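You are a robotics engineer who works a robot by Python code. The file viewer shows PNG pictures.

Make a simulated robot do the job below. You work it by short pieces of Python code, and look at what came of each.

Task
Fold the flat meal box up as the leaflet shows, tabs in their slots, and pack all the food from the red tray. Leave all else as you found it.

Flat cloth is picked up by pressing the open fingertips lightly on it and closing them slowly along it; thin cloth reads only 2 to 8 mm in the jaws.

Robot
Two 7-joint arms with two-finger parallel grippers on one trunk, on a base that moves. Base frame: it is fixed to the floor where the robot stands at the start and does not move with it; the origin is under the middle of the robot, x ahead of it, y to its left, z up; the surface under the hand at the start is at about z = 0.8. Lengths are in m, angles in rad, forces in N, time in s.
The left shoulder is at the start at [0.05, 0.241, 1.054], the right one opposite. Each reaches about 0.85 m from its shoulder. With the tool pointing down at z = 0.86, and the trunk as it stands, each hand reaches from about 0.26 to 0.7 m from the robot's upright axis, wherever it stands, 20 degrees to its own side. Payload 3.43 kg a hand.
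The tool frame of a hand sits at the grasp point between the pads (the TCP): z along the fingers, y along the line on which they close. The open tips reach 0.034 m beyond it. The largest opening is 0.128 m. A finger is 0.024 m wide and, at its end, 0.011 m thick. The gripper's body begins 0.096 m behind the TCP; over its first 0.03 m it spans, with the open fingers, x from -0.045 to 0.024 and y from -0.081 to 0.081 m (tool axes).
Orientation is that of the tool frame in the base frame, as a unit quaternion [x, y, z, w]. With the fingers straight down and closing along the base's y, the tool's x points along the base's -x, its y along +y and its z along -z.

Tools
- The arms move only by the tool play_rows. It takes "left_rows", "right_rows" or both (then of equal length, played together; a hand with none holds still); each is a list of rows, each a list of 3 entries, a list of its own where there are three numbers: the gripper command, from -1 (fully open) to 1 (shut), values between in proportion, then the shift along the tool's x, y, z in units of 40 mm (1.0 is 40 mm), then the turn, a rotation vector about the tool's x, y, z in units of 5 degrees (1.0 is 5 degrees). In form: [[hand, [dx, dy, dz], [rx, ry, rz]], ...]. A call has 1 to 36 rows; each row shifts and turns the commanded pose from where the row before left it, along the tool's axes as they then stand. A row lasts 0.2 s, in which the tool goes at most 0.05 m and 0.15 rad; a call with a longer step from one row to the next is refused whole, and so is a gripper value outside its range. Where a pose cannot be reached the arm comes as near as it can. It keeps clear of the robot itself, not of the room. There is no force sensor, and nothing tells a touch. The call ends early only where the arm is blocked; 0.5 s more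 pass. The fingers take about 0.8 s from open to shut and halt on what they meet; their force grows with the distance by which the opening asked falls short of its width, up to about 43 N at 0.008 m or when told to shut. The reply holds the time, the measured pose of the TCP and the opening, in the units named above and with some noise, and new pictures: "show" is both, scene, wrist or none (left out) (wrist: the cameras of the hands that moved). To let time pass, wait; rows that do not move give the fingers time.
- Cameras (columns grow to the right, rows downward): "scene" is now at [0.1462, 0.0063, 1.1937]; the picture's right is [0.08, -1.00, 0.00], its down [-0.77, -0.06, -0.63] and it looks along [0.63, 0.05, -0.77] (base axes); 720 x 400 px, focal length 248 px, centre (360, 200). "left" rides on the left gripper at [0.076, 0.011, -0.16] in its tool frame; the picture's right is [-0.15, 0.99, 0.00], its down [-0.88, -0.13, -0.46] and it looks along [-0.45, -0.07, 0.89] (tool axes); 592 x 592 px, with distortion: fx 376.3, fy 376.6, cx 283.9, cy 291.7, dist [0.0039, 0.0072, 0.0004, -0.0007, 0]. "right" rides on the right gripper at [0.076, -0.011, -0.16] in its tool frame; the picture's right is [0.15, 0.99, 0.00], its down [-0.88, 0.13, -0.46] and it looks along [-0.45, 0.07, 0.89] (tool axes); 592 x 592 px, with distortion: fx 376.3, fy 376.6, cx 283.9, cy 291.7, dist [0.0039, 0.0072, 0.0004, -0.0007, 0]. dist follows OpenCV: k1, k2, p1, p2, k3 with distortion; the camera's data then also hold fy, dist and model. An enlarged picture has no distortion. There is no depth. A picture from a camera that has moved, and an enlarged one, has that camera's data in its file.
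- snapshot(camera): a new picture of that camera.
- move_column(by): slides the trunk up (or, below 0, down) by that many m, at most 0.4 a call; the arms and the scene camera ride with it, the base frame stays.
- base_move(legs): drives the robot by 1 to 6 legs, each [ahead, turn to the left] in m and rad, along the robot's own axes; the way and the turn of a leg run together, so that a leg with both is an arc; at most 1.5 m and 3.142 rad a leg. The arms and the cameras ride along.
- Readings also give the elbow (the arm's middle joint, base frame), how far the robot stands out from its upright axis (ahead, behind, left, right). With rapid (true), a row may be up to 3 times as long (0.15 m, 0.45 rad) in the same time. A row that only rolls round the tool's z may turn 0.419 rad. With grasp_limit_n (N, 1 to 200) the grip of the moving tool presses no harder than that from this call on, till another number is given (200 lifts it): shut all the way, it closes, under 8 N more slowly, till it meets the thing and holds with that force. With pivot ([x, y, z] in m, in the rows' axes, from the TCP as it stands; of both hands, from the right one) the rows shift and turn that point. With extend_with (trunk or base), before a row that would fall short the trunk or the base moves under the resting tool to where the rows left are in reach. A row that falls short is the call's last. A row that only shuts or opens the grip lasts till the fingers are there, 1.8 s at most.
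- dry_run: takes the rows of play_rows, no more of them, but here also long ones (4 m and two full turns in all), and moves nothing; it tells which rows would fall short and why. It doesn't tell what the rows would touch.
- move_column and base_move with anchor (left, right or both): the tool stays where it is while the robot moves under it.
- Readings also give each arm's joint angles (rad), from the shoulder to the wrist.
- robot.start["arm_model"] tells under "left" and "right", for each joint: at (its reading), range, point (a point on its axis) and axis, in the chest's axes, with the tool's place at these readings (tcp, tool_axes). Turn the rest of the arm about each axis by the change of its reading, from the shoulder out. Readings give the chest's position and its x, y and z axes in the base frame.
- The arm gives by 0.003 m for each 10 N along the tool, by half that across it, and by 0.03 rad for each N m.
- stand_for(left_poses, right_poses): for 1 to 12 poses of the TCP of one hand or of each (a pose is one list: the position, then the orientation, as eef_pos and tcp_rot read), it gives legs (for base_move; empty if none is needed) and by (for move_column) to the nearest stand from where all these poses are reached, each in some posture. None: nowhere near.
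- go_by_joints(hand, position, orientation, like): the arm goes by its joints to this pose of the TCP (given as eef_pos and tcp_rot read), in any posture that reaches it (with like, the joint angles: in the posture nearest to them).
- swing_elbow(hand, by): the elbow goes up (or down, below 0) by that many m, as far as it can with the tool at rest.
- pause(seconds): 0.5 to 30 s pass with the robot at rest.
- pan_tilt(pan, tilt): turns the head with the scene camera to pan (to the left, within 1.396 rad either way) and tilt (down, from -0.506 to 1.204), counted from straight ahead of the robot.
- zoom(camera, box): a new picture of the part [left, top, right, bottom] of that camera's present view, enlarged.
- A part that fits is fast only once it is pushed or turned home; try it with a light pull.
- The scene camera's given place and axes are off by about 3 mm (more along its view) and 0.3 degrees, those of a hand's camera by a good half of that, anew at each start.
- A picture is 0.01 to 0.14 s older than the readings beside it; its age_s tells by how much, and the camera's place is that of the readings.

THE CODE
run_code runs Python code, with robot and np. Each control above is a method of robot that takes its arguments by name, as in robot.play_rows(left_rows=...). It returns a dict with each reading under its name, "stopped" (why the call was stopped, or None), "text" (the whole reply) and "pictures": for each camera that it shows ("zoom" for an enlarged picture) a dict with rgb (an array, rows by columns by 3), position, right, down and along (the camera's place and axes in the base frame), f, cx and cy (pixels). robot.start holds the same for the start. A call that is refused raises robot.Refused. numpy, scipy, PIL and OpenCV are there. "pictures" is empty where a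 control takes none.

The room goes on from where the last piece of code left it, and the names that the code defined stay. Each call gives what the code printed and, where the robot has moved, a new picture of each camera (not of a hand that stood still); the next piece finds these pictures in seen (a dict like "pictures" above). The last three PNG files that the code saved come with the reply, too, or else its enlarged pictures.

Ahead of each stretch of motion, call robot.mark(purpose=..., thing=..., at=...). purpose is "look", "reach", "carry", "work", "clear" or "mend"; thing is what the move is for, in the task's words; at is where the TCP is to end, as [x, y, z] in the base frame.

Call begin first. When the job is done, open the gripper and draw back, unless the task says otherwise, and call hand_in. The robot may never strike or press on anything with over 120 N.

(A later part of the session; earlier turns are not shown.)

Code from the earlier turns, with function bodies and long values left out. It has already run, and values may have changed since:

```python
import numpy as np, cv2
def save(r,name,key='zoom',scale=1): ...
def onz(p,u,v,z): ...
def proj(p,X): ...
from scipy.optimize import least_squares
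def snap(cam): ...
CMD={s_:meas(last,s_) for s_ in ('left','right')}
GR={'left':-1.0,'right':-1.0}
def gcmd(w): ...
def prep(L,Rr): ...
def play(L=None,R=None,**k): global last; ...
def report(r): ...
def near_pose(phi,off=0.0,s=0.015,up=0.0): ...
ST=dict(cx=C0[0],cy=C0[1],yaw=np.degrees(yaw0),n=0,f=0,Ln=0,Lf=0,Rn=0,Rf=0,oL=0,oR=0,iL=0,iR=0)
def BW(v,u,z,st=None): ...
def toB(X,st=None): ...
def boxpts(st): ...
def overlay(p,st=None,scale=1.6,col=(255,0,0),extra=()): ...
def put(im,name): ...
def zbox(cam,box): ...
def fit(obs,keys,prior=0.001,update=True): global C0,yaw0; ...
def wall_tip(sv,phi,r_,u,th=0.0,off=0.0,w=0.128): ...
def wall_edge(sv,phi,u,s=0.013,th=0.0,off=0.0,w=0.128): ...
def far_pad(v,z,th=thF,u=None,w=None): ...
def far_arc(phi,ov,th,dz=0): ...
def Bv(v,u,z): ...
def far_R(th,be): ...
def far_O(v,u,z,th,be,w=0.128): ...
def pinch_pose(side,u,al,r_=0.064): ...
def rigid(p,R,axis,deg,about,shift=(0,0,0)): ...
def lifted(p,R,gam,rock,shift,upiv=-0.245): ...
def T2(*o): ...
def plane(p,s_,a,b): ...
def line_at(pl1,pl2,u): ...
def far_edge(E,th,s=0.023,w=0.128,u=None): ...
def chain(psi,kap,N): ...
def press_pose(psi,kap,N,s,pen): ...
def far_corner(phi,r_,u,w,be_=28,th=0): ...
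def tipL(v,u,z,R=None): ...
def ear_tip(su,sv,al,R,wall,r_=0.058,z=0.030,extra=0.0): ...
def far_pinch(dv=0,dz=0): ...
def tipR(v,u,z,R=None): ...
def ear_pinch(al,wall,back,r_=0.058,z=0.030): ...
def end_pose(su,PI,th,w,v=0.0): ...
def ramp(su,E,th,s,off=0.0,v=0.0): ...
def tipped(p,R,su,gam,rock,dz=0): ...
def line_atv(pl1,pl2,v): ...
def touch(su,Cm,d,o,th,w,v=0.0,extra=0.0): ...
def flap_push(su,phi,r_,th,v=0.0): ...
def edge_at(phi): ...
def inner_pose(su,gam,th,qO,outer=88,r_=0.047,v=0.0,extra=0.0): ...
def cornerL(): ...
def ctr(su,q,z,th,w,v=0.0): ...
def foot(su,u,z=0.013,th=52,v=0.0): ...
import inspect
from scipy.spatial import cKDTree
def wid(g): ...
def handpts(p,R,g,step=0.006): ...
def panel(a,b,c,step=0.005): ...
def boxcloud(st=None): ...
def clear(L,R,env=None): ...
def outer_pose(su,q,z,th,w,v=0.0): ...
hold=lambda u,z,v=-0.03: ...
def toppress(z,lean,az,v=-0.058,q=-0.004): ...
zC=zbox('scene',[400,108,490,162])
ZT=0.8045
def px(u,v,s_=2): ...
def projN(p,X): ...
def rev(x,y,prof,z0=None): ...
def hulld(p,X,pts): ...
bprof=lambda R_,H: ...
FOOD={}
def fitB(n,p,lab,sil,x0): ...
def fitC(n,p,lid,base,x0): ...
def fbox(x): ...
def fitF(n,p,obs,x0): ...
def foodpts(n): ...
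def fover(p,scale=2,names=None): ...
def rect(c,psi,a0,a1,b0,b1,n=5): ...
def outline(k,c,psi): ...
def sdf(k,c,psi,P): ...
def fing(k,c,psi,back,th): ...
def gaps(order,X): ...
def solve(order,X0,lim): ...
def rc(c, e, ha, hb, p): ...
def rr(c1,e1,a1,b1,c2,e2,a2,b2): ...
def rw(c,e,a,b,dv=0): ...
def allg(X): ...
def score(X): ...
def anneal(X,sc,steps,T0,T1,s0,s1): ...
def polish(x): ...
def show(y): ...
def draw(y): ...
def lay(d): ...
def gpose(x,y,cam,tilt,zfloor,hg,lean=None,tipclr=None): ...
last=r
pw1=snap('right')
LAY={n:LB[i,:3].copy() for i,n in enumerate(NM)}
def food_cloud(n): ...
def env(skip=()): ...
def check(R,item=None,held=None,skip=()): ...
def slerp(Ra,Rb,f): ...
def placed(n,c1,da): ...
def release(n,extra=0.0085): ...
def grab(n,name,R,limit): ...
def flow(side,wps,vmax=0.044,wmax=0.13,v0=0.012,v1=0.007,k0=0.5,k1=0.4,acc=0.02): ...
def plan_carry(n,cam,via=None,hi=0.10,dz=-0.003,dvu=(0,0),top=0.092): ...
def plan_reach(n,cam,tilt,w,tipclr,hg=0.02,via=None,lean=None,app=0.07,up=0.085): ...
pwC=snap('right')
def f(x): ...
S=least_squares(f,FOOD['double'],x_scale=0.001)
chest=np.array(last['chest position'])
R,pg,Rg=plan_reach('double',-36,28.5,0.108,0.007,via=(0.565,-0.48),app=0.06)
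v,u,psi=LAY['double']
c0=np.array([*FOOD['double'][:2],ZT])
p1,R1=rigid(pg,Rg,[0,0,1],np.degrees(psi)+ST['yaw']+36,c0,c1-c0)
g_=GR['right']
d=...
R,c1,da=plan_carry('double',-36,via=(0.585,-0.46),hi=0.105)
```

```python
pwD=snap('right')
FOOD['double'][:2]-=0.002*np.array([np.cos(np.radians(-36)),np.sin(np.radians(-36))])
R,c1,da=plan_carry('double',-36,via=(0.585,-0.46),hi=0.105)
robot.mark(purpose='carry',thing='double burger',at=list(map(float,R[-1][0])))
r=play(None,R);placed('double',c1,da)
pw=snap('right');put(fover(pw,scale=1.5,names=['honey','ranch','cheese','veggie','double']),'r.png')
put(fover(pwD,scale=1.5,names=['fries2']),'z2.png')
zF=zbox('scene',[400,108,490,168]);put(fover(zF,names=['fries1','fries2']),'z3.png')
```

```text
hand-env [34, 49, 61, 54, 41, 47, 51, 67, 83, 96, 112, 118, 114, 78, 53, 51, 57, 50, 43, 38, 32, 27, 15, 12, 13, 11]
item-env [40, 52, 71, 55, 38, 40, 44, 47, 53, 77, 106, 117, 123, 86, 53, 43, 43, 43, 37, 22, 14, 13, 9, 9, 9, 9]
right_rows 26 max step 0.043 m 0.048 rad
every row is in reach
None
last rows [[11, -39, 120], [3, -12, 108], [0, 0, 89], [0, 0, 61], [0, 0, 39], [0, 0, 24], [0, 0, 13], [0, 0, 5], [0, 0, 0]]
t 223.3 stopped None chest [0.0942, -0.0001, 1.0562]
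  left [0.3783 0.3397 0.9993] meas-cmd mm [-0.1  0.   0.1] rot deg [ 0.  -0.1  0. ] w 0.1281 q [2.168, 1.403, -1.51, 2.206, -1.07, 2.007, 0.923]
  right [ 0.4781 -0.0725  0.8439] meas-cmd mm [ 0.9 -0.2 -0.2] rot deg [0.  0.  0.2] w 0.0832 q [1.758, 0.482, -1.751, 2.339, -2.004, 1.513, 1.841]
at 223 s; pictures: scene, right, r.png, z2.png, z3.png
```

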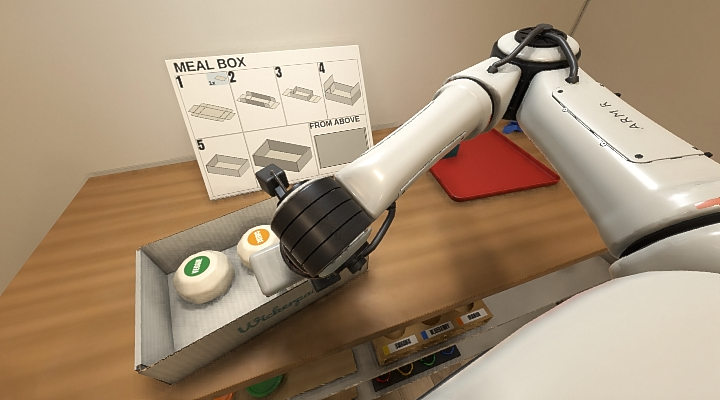

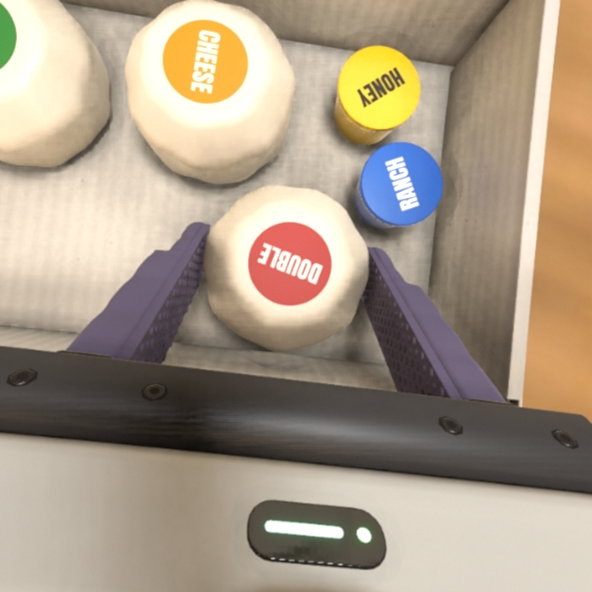

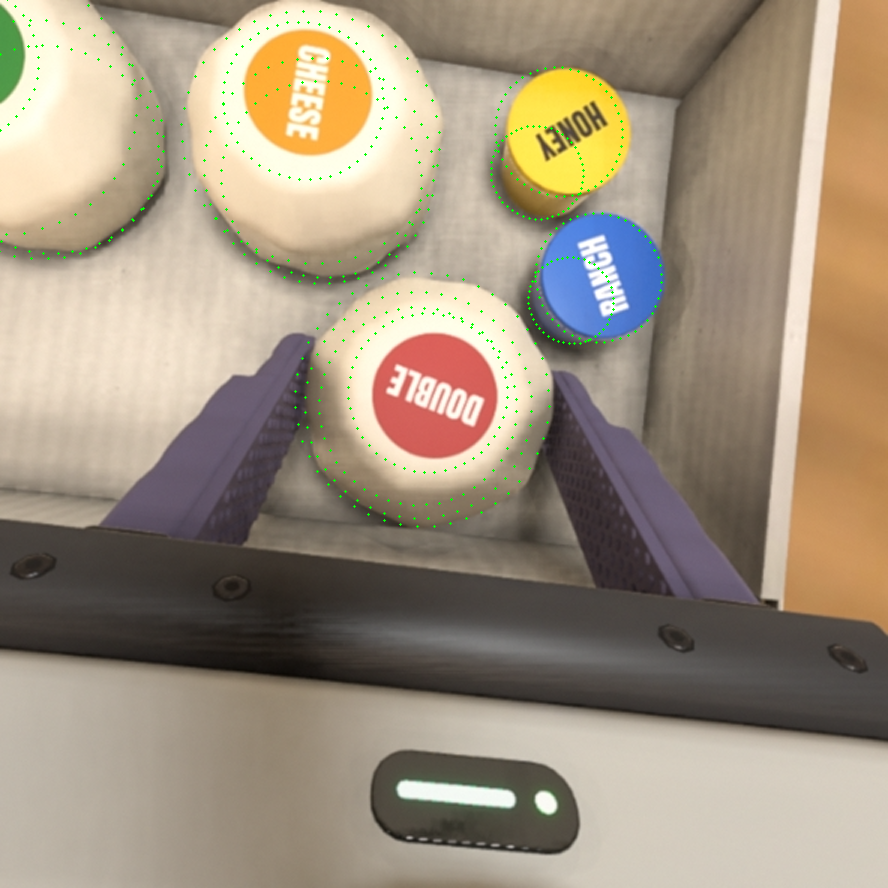

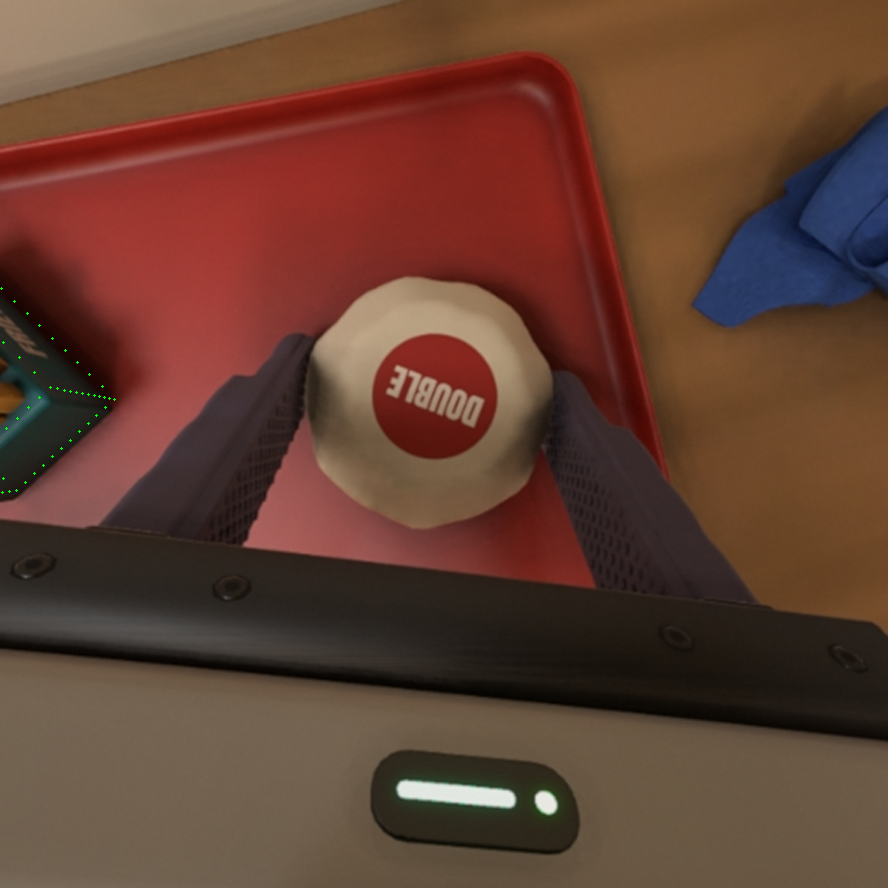

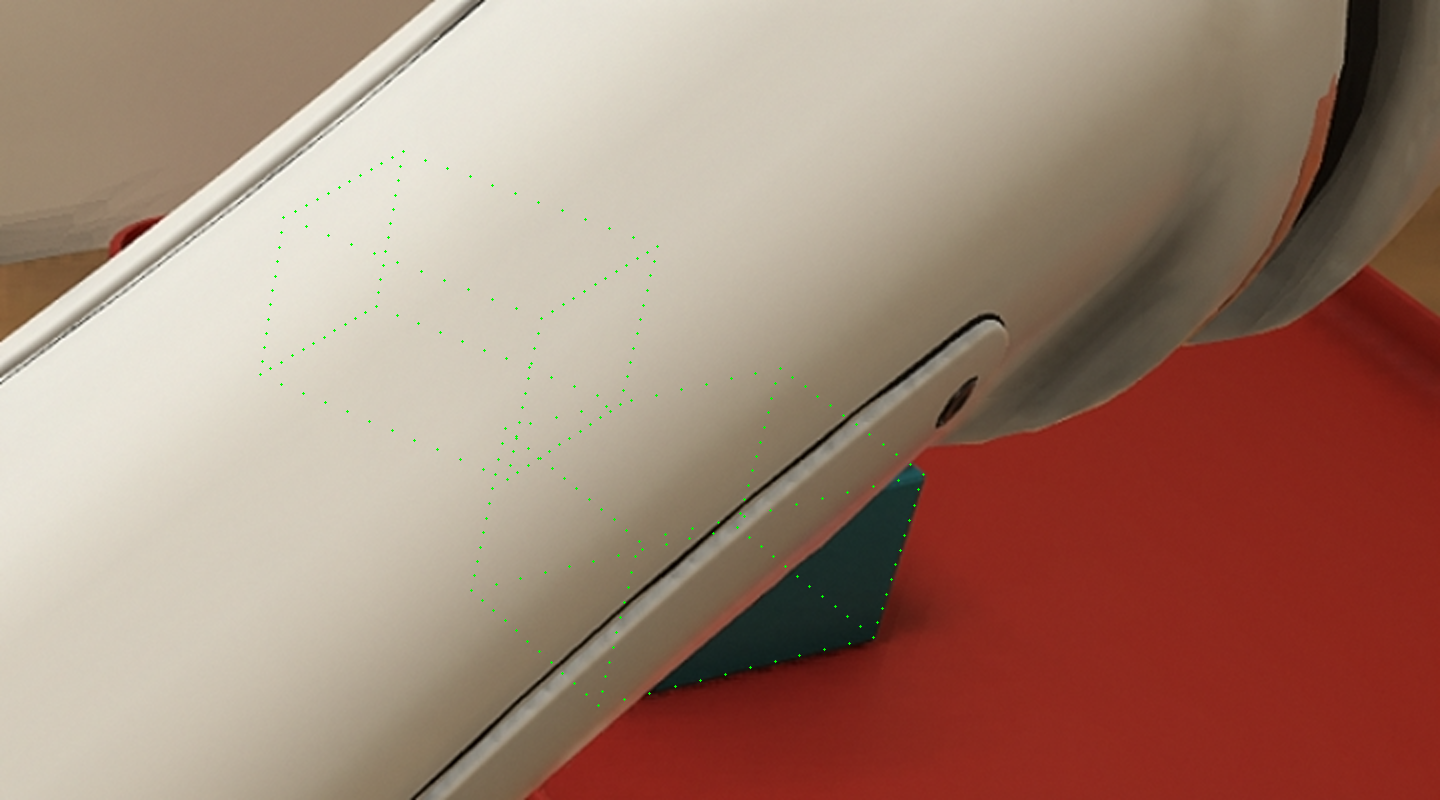

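```python
FOOD['fries2'][:2]+=[-0.0012,0.001]
r=release('double burger')
cam1=np.degrees(FOOD['fries1'][2])-90
R,pg,Rg=plan_reach('fries1',cam1,12,0.068,0.009,via=(0.59,-0.36),app=0.078)
chest=np.array(last['chest position'])
print([round(float(np.linalg.norm(a[0]-0.236*a[1][:,2]-chest-[0.05,-0.241,0])),3) for a in R[-9:]],pg)
```

```text
t 224.1 stopped None chest [0.0943, -0.0001, 1.056]
  left [0.3783 0.3398 0.9992] meas-cmd mm [-0.1  0.1  0. ] rot deg [0. 0. 0.] w 0.1281 q [2.168, 1.403, -1.51, 2.206, -1.07, 2.009, 0.923]
  right [ 0.4763 -0.0711  0.8441] meas-cmd mm [-0.9  1.2 -0. ] rot deg [ 0.  -0.1  0.2] w 0.0913 q [1.754, 0.482, -1.756, 2.339, -2.011, 1.511, 1.843]
hand-env [3, 12, 30, 34, 36, 43, 48, 47, 71, 110, 131, 113, 108, 103, 88, 65, 42, 23, 18, 13, 12, 10]
hand-item [411, 412, 414, 410, 386, 351, 315, 279, 244, 209, 176, 144, 115, 86, 61, 45, 32, 16, 11, 10, 9, 9]
right_rows 22 max step 0.042 m 0.141 rad
every row is in reach
None
[0.494, 0.53, 0.565, 0.589, 0.598, 0.595, 0.593, 0.592, 0.591] [ 0.6702 -0.5465  0.8493]
at 224 s; pictures: scene, right
```

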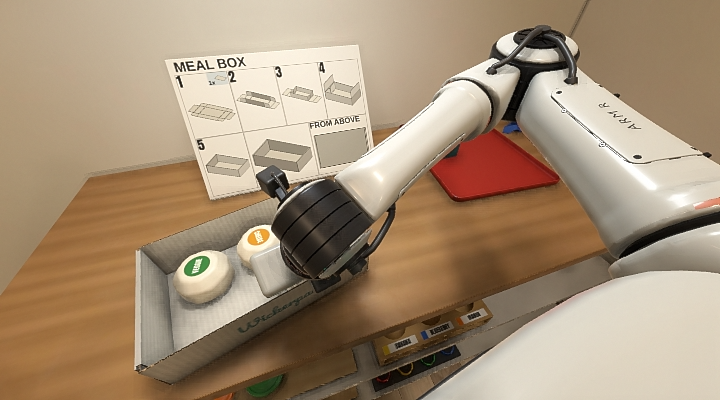

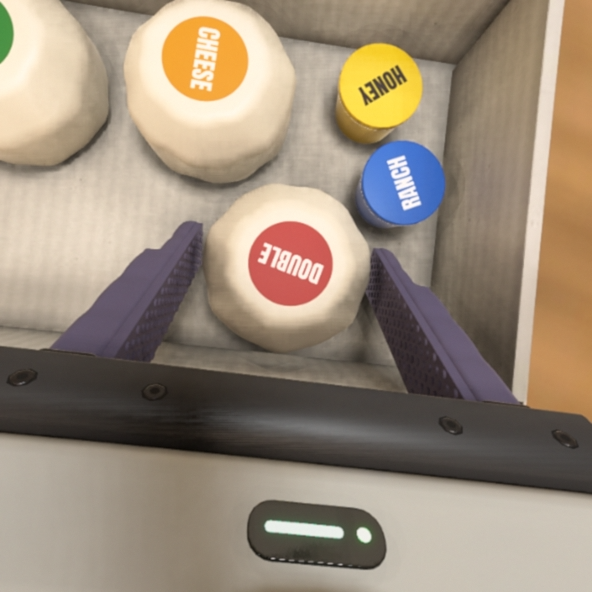

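```python
R,pg,Rg=plan_reach('fries1',cam1,13,0.067,0.011,hg=0.022,via=(0.59,-0.36),app=0.086)
r=grab('fries1','near fries',R,10)
R,c1,da=plan_carry('fries1',cam1,via=(0.575,-0.34))
```

```text
hand-env [3, 13, 30, 34, 36, 44, 48, 48, 75, 116, 129, 112, 109, 101, 88, 69, 47, 26, 19, 13, 13, 12]
hand-item [411, 412, 414, 409, 384, 349, 312, 276, 240, 205, 172, 141, 113, 86, 66, 52, 39, 19, 10, 9, 9, 9]
right_rows 22 max step 0.043 m 0.143 rad
every row is in reach
None
t 230.4 stopped None chest [0.0941, 0.001, 1.058]
  left [0.3784 0.3397 0.9992] meas-cmd mm [0. 0. 0.] rot deg [0. 0. 0.] w 0.1281 q [2.166, 1.405, -1.511, 2.21, -1.072, 2.005, 0.922]
  right [ 0.6696 -0.5466  0.8517] meas-cmd mm [-0.6 -0.5  0.4] rot deg [ 0.  -0.2  0.1] w 0.0499 q [1.656, 0.768, -1.684, 0.661, -1.716, 1.585, 1.587]
hand-env [21, 27, 32, 55, 86, 98, 112, 123, 139, 117, 79, 54, 54, 53, 68, 75, 72, 70, 53, 29, 15, 11, 9, 9, 9, 9]
item-env [29, 36, 42, 55, 79, 91, 95, 105, 123, 101, 64, 42, 41, 42, 56, 53, 50, 48, 36, 20, 13, 11, 9, 9, 9, 9]
right_rows 26 max step 0.044 m 0.129 rad
every row is in reach
None
last rows [[12, -44, 120], [4, -15, 110], [0, 0, 91], [0, 0, 63], [0, 0, 40], [0, 0, 25], [0, 0, 13], [0, 0, 6], [0, 0, 0]]
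at 230 s; pictures: scene, right, r.png
```

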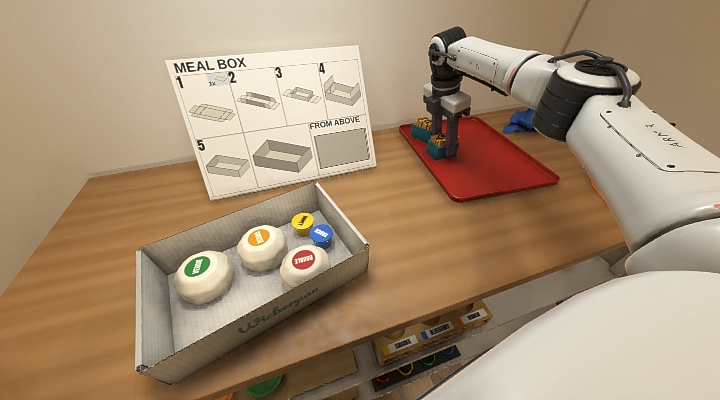

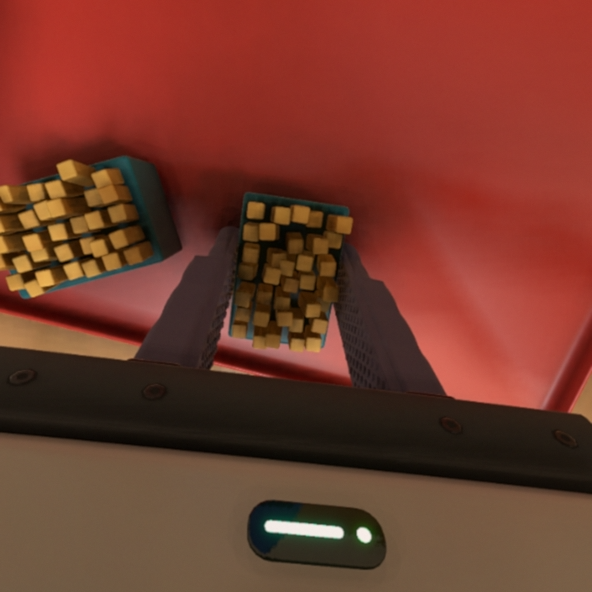

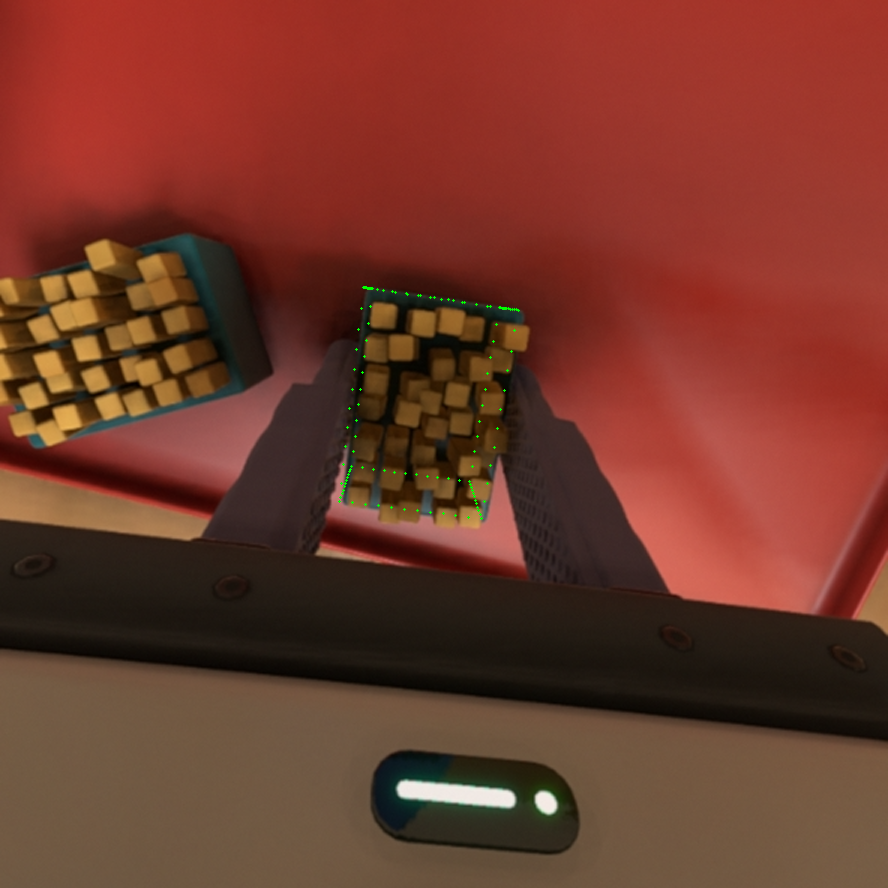

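```python
pwF=snap('right')
def f(x):
    B=fbox(x)
    return np.r_[np.concatenate([(proj(pwF,B[k])-px(*q,1.5))/2 for k,q in[((-1,-1,1),(192,233)),((-1,1,1),(243,392)),((1,1,1),(39,448)),((-1,1,0),(273,373)),((-1,-1,0),(231,245))]]),
      np.concatenate([(proj(zC,B[k])-px(*q))/2.2 for k,q in[((-1,1,1),(462,314)),((1,1,1),(181,208)),((-1,-1,1),(592,239)),((1,1,0),(161,381))]])]
S=least_squares(f,FOOD['fries2'],x_scale=0.001);print(S.x,np.degrees(S.x[2]),S.fun.round(1),FOOD['fries2']);FOOD['fries2']=S.x
robot.mark(purpose='carry',thing='near fries',at=list(map(float,R[-1][0])))
r=play(None,R);placed('fries1',c1,da)
pw=snap('right');put(fover(pw,scale=1.5,names=['fries1','cheese','veggie','double']),'r.png');put(overlay(pw,scale=1.5),'r2.png')
```

```text
[ 0.7691 -0.5706  0.2776  0.0708  0.0492  0.0415] 15.907109699224463 [-1.9  0.8 -0.3  0.3 -2.2  0.7 -0.1  0.8 -0.5  0.7  1.1  1.7  1.5  0.7
  1.6  1.   0.4  1.4] [ 0.771  -0.5707  0.2857  0.0706  0.0489  0.0409]
t 236.0 stopped None chest [0.094, 0.0009, 1.0578]
  left [0.3783 0.3397 0.9994] meas-cmd mm [-0.1  0.   0.2] rot deg [ 0.  -0.1  0. ] w 0.1281 q [2.166, 1.405, -1.511, 2.208, -1.072, 2.005, 0.922]
  right [0.4621 0.0843 0.8488] meas-cmd mm [-0.  -2.5  0.5] rot deg [ 0.1 -0.1  0.1] w 0.0499 q [1.747, -0.017, -1.651, 1.768, -1.637, 1.487, 1.721]
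at 236 s; pictures: scene, right, r.png, r2.png
```

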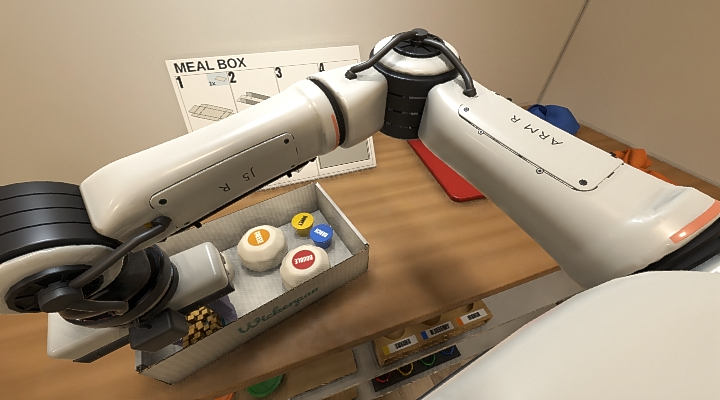

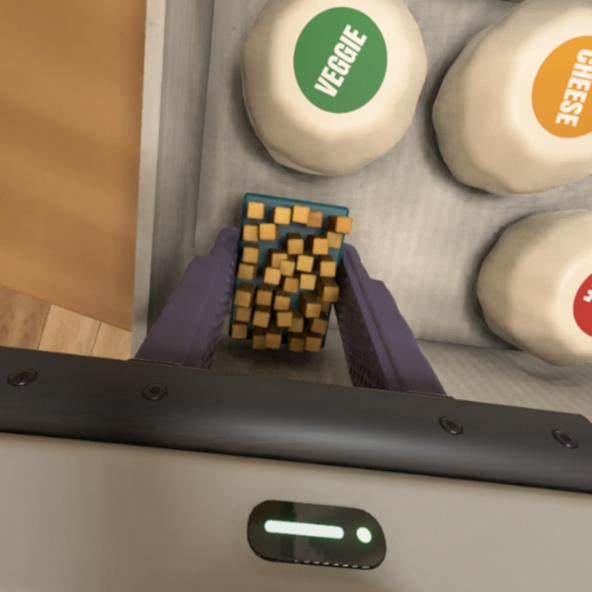

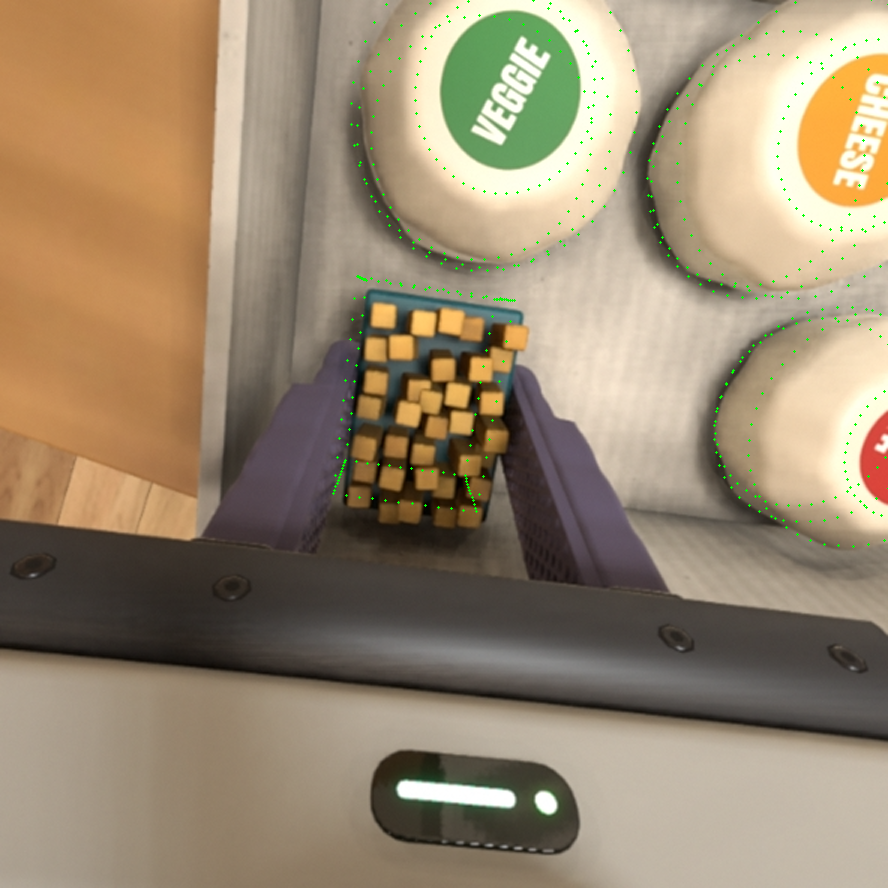

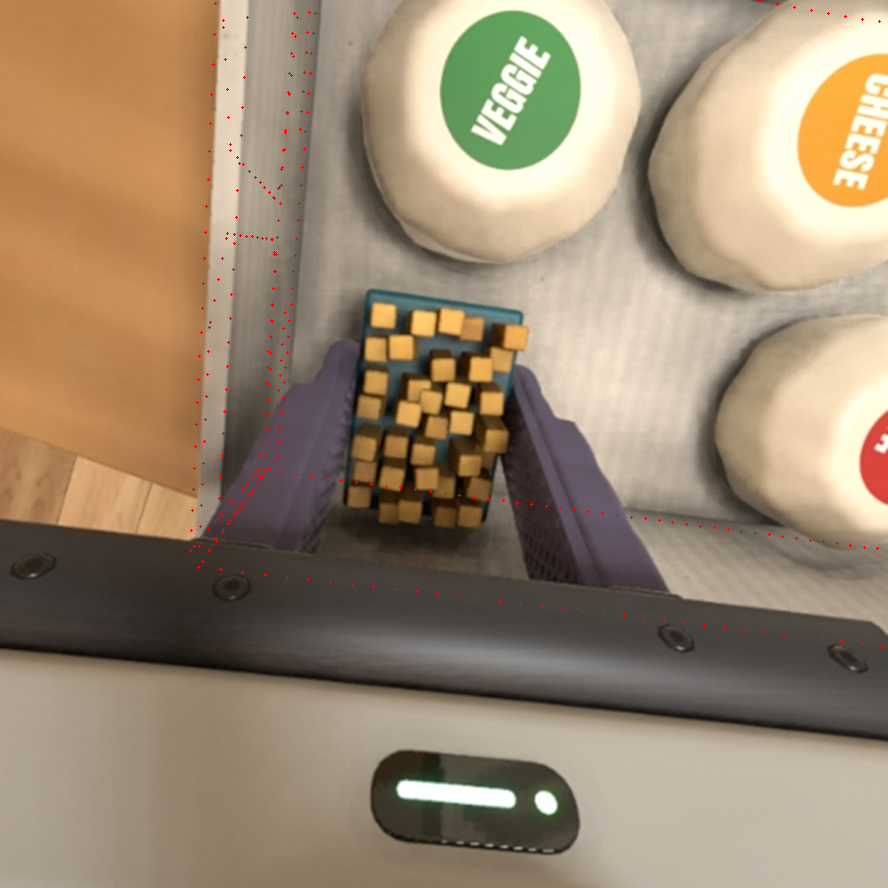

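```python
FOOD['fries1'][:2]+=Bv(-0.002,-0.002,0)[:2] if len(inspect.signature(Bv).parameters)==3 else 0
FOOD['fries1'][3]=0.0505;FOOD['fries2'][4]=0.0505
r=release('near fries',extra=0.007)
cam2=13
R,pg,Rg=plan_reach('fries2',cam2,38.5,0.070,0.010,hg=0.023,via=(0.60,-0.42),app=0.082)
chest=np.array(last['chest position'])
print([round(float(np.linalg.norm(a[0]-0.236*a[1][:,2]-chest-[0.05,-0.241,0])),3) for a in R[-9:]],pg)
c0=np.array([*FOOD['fries2'][:2],ZT]);pts=(food_cloud('fries2')-pg)@Rg;T_=cKDTree(env(skip=('fries2',)))
for v in(-0.048,-0.045,-0.042,-0.039):
  for u in(0.023,0.026):
    c1=BW(v,u,0);c1[2]=ZT-0.003;p1,R1=rigid(pg,Rg,[0,0,1],90+ST['yaw']-cam2,c0,c1-c0)
    print(v,u,'hand %.4f item %.4f'%(T_.query(handpts(p1,R1,gcmd(0.057),0.004))[0].min(),T_.query(pts@R1.T+p1)[0].min()))
g_=GR['right']
d=robot.dry_run(**prep(None,[(CMD['right'][0]+[0,0,0.1],CMD['right'][1],g_),(np.array([0.60,-0.42,0.96]),slerp(CMD['right'][1],Rg,0.6),g_),(pg,Rg,g_),(np.array([0.60,-0.42,0.96]),slerp(Rg,R1,0.4),g_),(p1+[0,0,0.11],R1,g_),(p1,R1,g_)]));print(d['text'])
```

```text
t 236.6 stopped None chest [0.0942, 0.001, 1.0576]
  left [0.3784 0.3398 0.9991] meas-cmd mm [ 0.   0.1 -0.1] rot deg [0. 0. 0.] w 0.1281 q [2.166, 1.405, -1.511, 2.208, -1.072, 2.005, 0.922]
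  right [0.4618 0.0846 0.8475] meas-cmd mm [-0.3 -2.2 -0.8] rot deg [0.1 0.  0.1] w 0.0567 q [1.745, -0.017, -1.653, 1.77, -1.639, 1.485, 1.721]
hand-env [1, 3, 14, 34, 47, 50, 67, 67, 44, 47, 44, 52, 82, 119, 119, 108, 106, 108, 109, 106, 101, 91, 71, 45, 29, 22, 17]
hand-item [627, 631, 638, 637, 617, 583, 543, 501, 459, 417, 375, 334, 293, 253, 213, 173, 135, 100, 70, 52, 46, 34, 17, 11, 9, 9, 8]
right_rows 27 max step 0.043 m 0.039 rad
every row is in reach
None
[0.497, 0.534, 0.569, 0.591, 0.595, 0.593, 0.593, 0.593, 0.593] [ 0.7528 -0.5744  0.8486]
-0.048 0.023 hand 0.0040 item 0.0075
-0.048 0.026 hand 0.0036 item 0.0077
-0.045 0.023 hand 0.0024 item 0.0073
-0.045 0.026 hand 0.0022 item 0.0075
-0.042 0.023 hand 0.0023 item 0.0071
-0.042 0.026 hand 0.0011 item 0.0076
-0.039 0.023 hand 0.0004 item 0.0070
-0.039 0.026 hand 0.0008 item 0.0077
every row is in reach
at 237 s; pictures: scene, right
```

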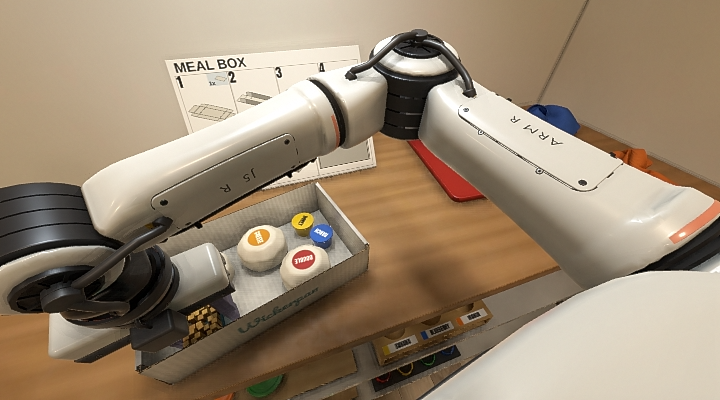

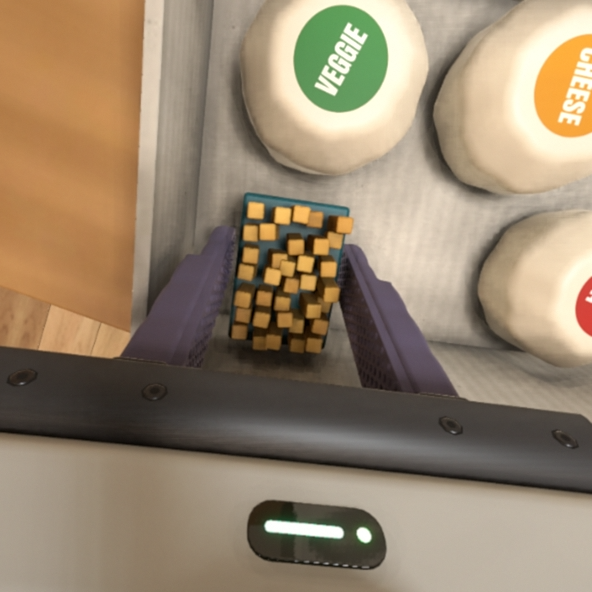

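```python
pw=snap('right')
for n,q,h in[('veggie',(342,60),0.0500),]:
    print(n,toB(onz(pw,*q,ZT-0.0025+h)),toB(np.array([*FOOD[n][:2],0.8])))
print('cheese model',toB(np.array([*FOOD['cheese'][:2],0.8])),'double',toB(np.array([*FOOD['double'][:2],0.8])),'fries1',toB(np.array([*FOOD['fries1'][:2],0.8])))
print('carton top corners',[toB(onz(pw,*q,ZT-0.0025+0.041)).round(4) for q in[(245,192),(350,207),(230,335)]])
def fitsil(n,pts):
    x=FOOD[n];f=lambda y:hulld(pw,rev(y[0],y[1],bprof(0.0428,0.05),ZT-0.0025),[np.array(q,float) for q in pts])
    S=least_squares(f,x[:2],x_scale=0.001);print(n,toB(np.array([*S.x,0.8])),S.fun.round(1));return S.x
nc=fitsil('cheese',[(434,110),(441,150),(470,181),(520,194),(575,183),(456,63),(505,18)])
nd=fitsil('double',[(478,285),(486,320),(500,247),(535,218),(575,209),(520,347),(565,365)])
nv=fitsil('veggie',[(240,70),(250,128),(285,163),(330,176),(385,155),(428,75),(412,15)])
envs={n:cKDTree(food_cloud(n)-[0,0,0.0025]) for n in FOOD if n!='fries2'};envs['box']=cKDTree(boxcloud())
def evalp(v,u,psi,off,tipc,show_=False):
    e=np.array([np.cos(np.radians(cam2)),np.sin(np.radians(cam2))])
    pg,Rg=gpose(*(FOOD['fries2'][:2]+off*e),cam2,38.5,ZT,0.023,tipclr=tipc)
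    c1=BW(v,u,0);c1[2]=ZT-0.003;p1,R1=rigid(pg,Rg,[0,0,1],psi+ST['yaw']-cam2,c0,c1-c0)
    H=handpts(p1,R1,gcmd(0.057),0.004);H=H[H[:,2]<0.91];I=(food_cloud('fries2')-pg)@Rg@R1.T+p1
    return {n:(round(T.query(H)[0].min()*1000,1),round(T.query(I)[0].min()*1000,1)) for n,T in envs.items() if n not in('ranch','honey')}
for a in[(-0.045,0.025,90,0,0.01),(-0.048,0.025,90,0,0.01),(-0.047,0.025,90,0.008,0.01),(-0.047,0.025,90,0.008,0.014),(-0.046,0.025,84,0.008,0.014),(-0.047,0.025,90,0.014,0.014)]: print(a,evalp(*a))
```

```text
veggie [0.04   0.0829 0.0485] [ 0.0371  0.0865 -0.0035]
cheese model [ 0.0414 -0.015  -0.0035] double [-0.0422 -0.0628 -0.0035] fries1 [-0.0527  0.0952 -0.0035]
carton top corners [array([-0.0174,  0.1165,  0.0395]), array([-0.0171,  0.0668,  0.0395]), array([-0.0883,  0.1157,  0.0395])]
cheese [ 0.0445 -0.0192 -0.0035] [ 3.3  1.  -3.1 -0.1  0.2 -1.5 -1.5]
double [-0.0434 -0.0686 -0.0035] [ 3.1  1.1 -2.9 -1.7  1.1 -1.7 -0.8]
veggie [ 0.0393  0.0831 -0.0035] [ 0.4  2.5 -1.7 -0.3  0.2  2.4 -0.9]
(-0.045, 0.025, 90, 0, 0.01) {'veggie': (np.float64(20.2), np.float64(20.2)), 'cheese': (np.float64(4.1), np.float64(16.7)), 'double': (np.float64(21.7), np.float64(9.3)), 'fries1': (np.float64(31.2), np.float64(8.3)), 'box': (np.float64(6.6), np.float64(23.1))}
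(-0.048, 0.025, 90, 0, 0.01) {'veggie': (np.float64(22.3), np.float64(23.0)), 'cheese': (np.float64(5.3), np.float64(19.6)), 'double': (np.float64(20.9), np.float64(9.4)), 'fries1': (np.float64(31.2), np.float64(8.6)), 'box': (np.float64(3.6), np.float64(20.1))}
(-0.047, 0.025, 90, 0.008, 0.01) {'veggie': (np.float64(16.0), np.float64(22.1)), 'cheese': (np.float64(6.8), np.float64(18.7)), 'double': (np.float64(27.0), np.float64(9.5)), 'fries1': (np.float64(23.2), np.float64(8.5)), 'box': (np.float64(4.9), np.float64(21.1))}
(-0.047, 0.025, 90, 0.008, 0.014) {'veggie': (np.float64(18.3), np.float64(22.1)), 'cheese': (np.float64(9.0), np.float64(18.7)), 'double': (np.float64(27.1), np.float64(9.5)), 'fries1': (np.float64(26.4), np.float64(8.5)), 'box': (np.float64(5.0), np.float64(21.1))}
(-0.046, 0.025, 84, 0.008, 0.014) {'veggie': (np.float64(19.3), np.float64(18.6)), 'cheese': (np.float64(8.5), np.float64(21.1)), 'double': (np.float64(24.3), np.float64(8.9)), 'fries1': (np.float64(22.4), np.float64(8.2)), 'box': (np.float64(3.3), np.float64(22.0))}
(-0.047, 0.025, 90, 0.014, 0.014) {'veggie': (np.float64(14.2), np.float64(22.1)), 'cheese': (np.float64(11.0), np.float64(18.7)), 'double': (np.float64(31.5), np.float64(9.5)), 'fries1': (np.float64(20.4), np.float64(8.5)), 'box': (np.float64(4.9), np.float64(21.1))}
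at 237 s; pictures: none, as the robot has not moved
```

```python
FOOD['cheese'][:2]+=Bv(0.0025,-0.002,0)[:2];FOOD['veggie'][:2]+=Bv(0.002,-0.001,0)[:2];FOOD['double'][:2]+=Bv(-0.001,-0.003,0)[:2];FOOD['fries1'][:2]+=Bv(0,-0.001,0)[:2]
e=np.array([np.cos(np.radians(cam2)),np.sin(np.radians(cam2))])
p0,R0=CMD['right'];g0=GR['right'];Z=np.array([0,0,1.]);g1=gcmd(0.070)
pg,Rg=gpose(*(FOOD['fries2'][:2]+0.006*e),cam2,39,ZT,0.023,tipclr=0.014)
m=np.array([0.60,-0.42,0.962]);a=m-p0;a[2]=0;a/=np.linalg.norm(a);b=pg-m;b[2]=0;b/=np.linalg.norm(b);top=pg+0.082*Z
R=flow('right',[(p0+0.085*Z,R0,g0),(p0+0.05*a+0.11*Z,slerp(R0,Rg,0.1),g0),(m,slerp(R0,Rg,0.65),g1),(top-0.06*b+0.024*Z,slerp(R0,Rg,0.95),g1),(top,Rg,g1),(pg,Rg,g1)],v1=0.008)
check(R,'fries2');d=robot.dry_run(**prep(None,R));print(d['text'])
print([round(float(np.linalg.norm(a[0]-0.236*a[1][:,2]-chest-[0.05,-0.241,0])),3) for a in R[-9:]],pg)
if 'every row is in reach' in d['text']:
    r=grab('fries2','far fries',R,10)
```

```text
hand-env [1, 2, 14, 34, 47, 51, 68, 68, 46, 49, 47, 55, 85, 121, 122, 111, 109, 111, 112, 108, 103, 94, 75, 48, 31, 23, 18]
hand-item [627, 631, 638, 637, 617, 582, 543, 500, 458, 416, 375, 334, 293, 252, 213, 173, 136, 101, 70, 53, 47, 37, 20, 11, 9, 9, 9]
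every row is in reach
[0.495, 0.532, 0.567, 0.591, 0.596, 0.594, 0.594, 0.594, 0.594] [ 0.7552 -0.5738  0.8525]
t 244.5 stopped None chest [0.0941, 0.001, 1.0578]
  left [0.3784 0.3398 0.9992] meas-cmd mm [0.  0.1 0. ] rot deg [0. 0. 0.] w 0.1281 q [2.166, 1.405, -1.511, 2.208, -1.072, 2.005, 0.922]
  right [ 0.7558 -0.574   0.8527] meas-cmd mm [ 0.6 -0.2  0.2] rot deg [0.2 0.  0.1] w 0.0494 q [1.449, 0.951, -1.36, 0.593, -1.276, 1.026, -0.714]
at 245 s; pictures: scene, right, r.png
```

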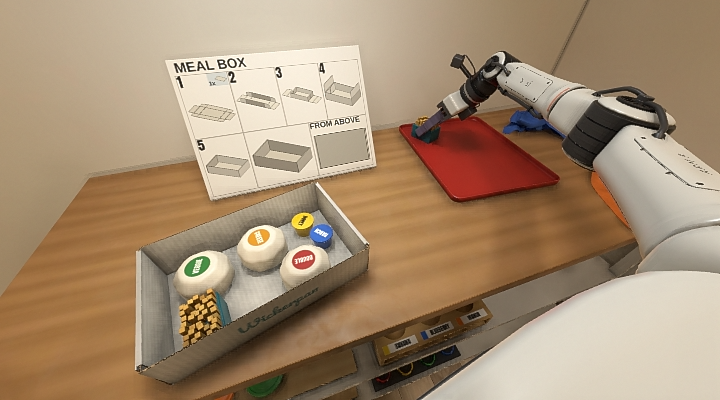

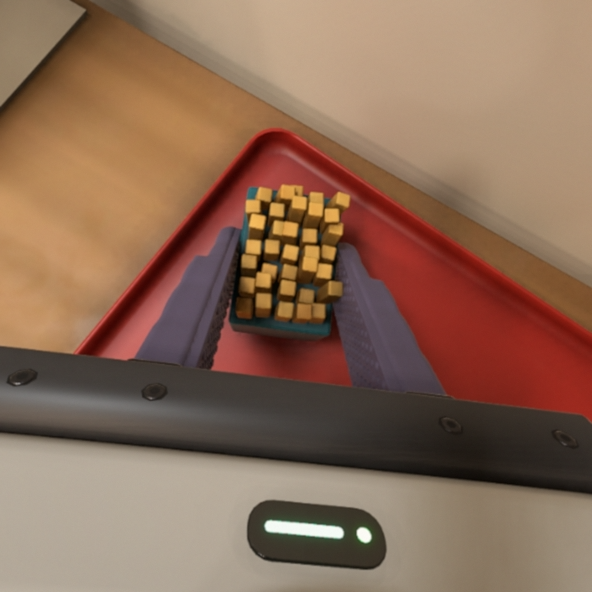

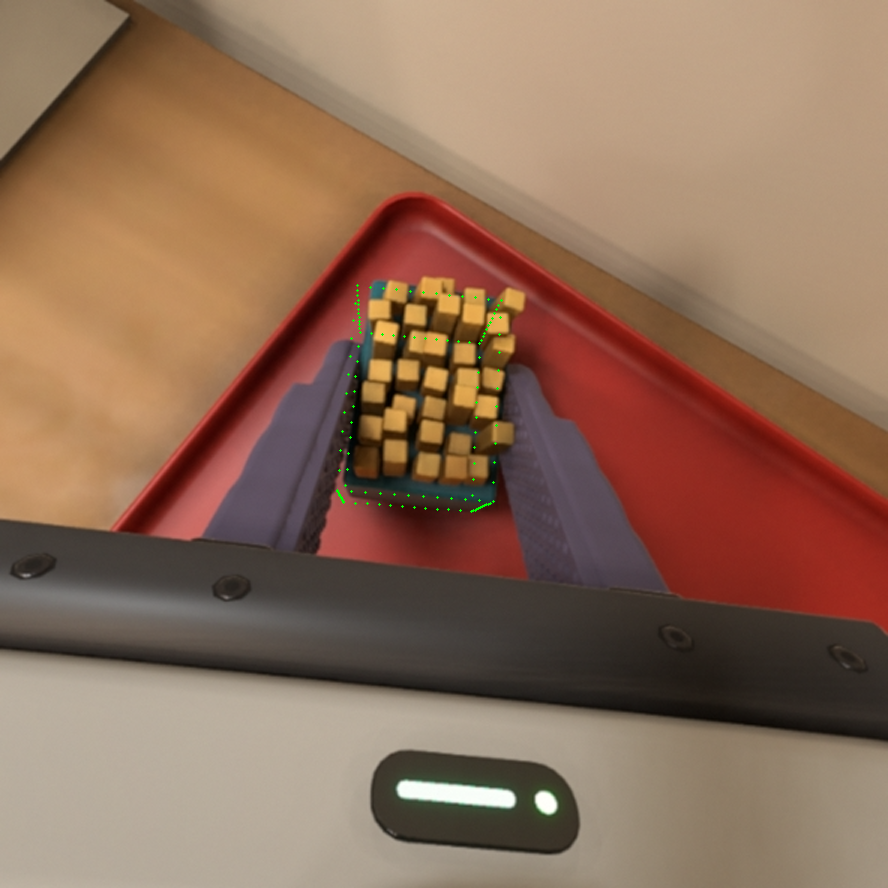

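```python
FOOD['fries2'][2]=np.radians(cam2);FOOD['fries2'][:2]+=0.0015*e
zG=zbox('scene',[150,205,360,360])
ZT_=ZT;ZT=ZT_-0.0025;put(fover(zG,names=['fries1','cheese','veggie','double','ranch','honey']),'z1.png');ZT=ZT_
LAY['fries2']=np.array([-0.0445,0.0235,np.radians(90)])
R,c1,da=plan_carry('fries2',cam2,via=(0.60,-0.42),hi=0.095,top=0.095)
```

```text
hand-env [33, 51, 71, 83, 93, 100, 104, 108, 120, 137, 134, 103, 76, 59, 59, 74, 70, 65, 51, 32, 18, 12, 12, 11, 10, 8]
item-env [20, 34, 55, 68, 79, 85, 90, 93, 99, 116, 113, 76, 47, 43, 45, 48, 63, 58, 44, 22, 12, 10, 10, 10, 10, 10]
right_rows 26 max step 0.043 m 0.113 rad
every row is in reach
None
last rows [[10, -36, 122], [3, -10, 109], [0, 0, 89], [0, 0, 61], [0, 0, 39], [0, 0, 24], [0, 0, 13], [0, 0, 5], [0, 0, 0]]
at 245 s; pictures: scene, z1.png
```

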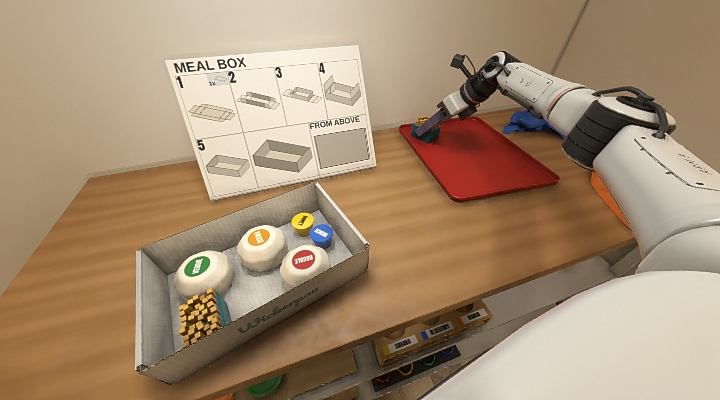

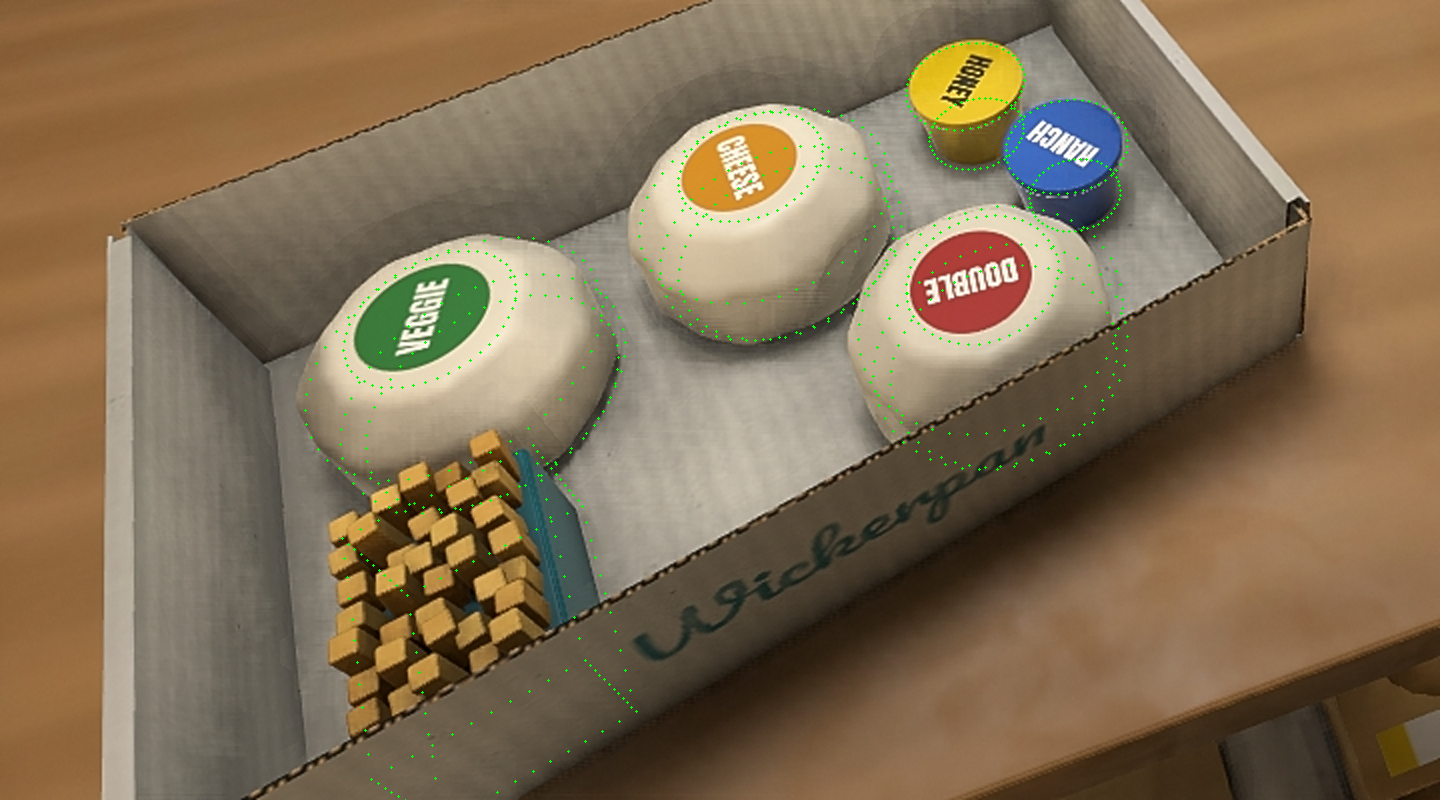

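```python
LAY['fries2']=np.array([-0.0445,0.0247,np.radians(90)])
R,c1,da=plan_carry('fries2',cam2,via=(0.60,-0.42),hi=0.095,top=0.095)
robot.mark(purpose='carry',thing='far fries',at=list(map(float,R[-1][0])))
r=play(None,R);placed('fries2',c1,da)
pw=snap('right');save(pw,'r.png',scale=1.5)
save(zbox('scene',[130,190,380,390]),'z1.png',scale=2)
```

```text
hand-env [33, 51, 71, 83, 93, 100, 104, 108, 120, 137, 134, 102, 76, 58, 59, 74, 70, 65, 51, 32, 18, 12, 12, 11, 10, 8]
item-env [20, 34, 55, 68, 79, 86, 90, 93, 99, 116, 113, 75, 47, 43, 45, 49, 63, 58, 43, 21, 10, 9, 9, 9, 9, 9]
right_rows 26 max step 0.043 m 0.113 rad
every row is in reach
None
last rows [[10, -36, 122], [3, -10, 109], [0, 0, 89], [0, 0, 61], [0, 0, 39], [0, 0, 24], [0, 0, 13], [0, 0, 5], [0, 0, 0]]
t 250.0 stopped None chest [0.0936, -0.0, 1.0558]
  left [0.3783 0.3396 0.9994] meas-cmd mm [-0.1 -0.1  0.2] rot deg [ 0.  -0.1  0. ] w 0.1281 q [2.166, 1.405, -1.51, 2.208, -1.07, 2.007, 0.923]
  right [ 0.4809 -0.0024  0.8509] meas-cmd mm [ 0.7 -2.1  1.4] rot deg [-0.  -0.   0.4] w 0.0494 q [1.461, 0.726, -1.517, 2.011, -1.377, 0.958, -0.449]
at 250 s; pictures: scene, right, r.png, z1.png
```

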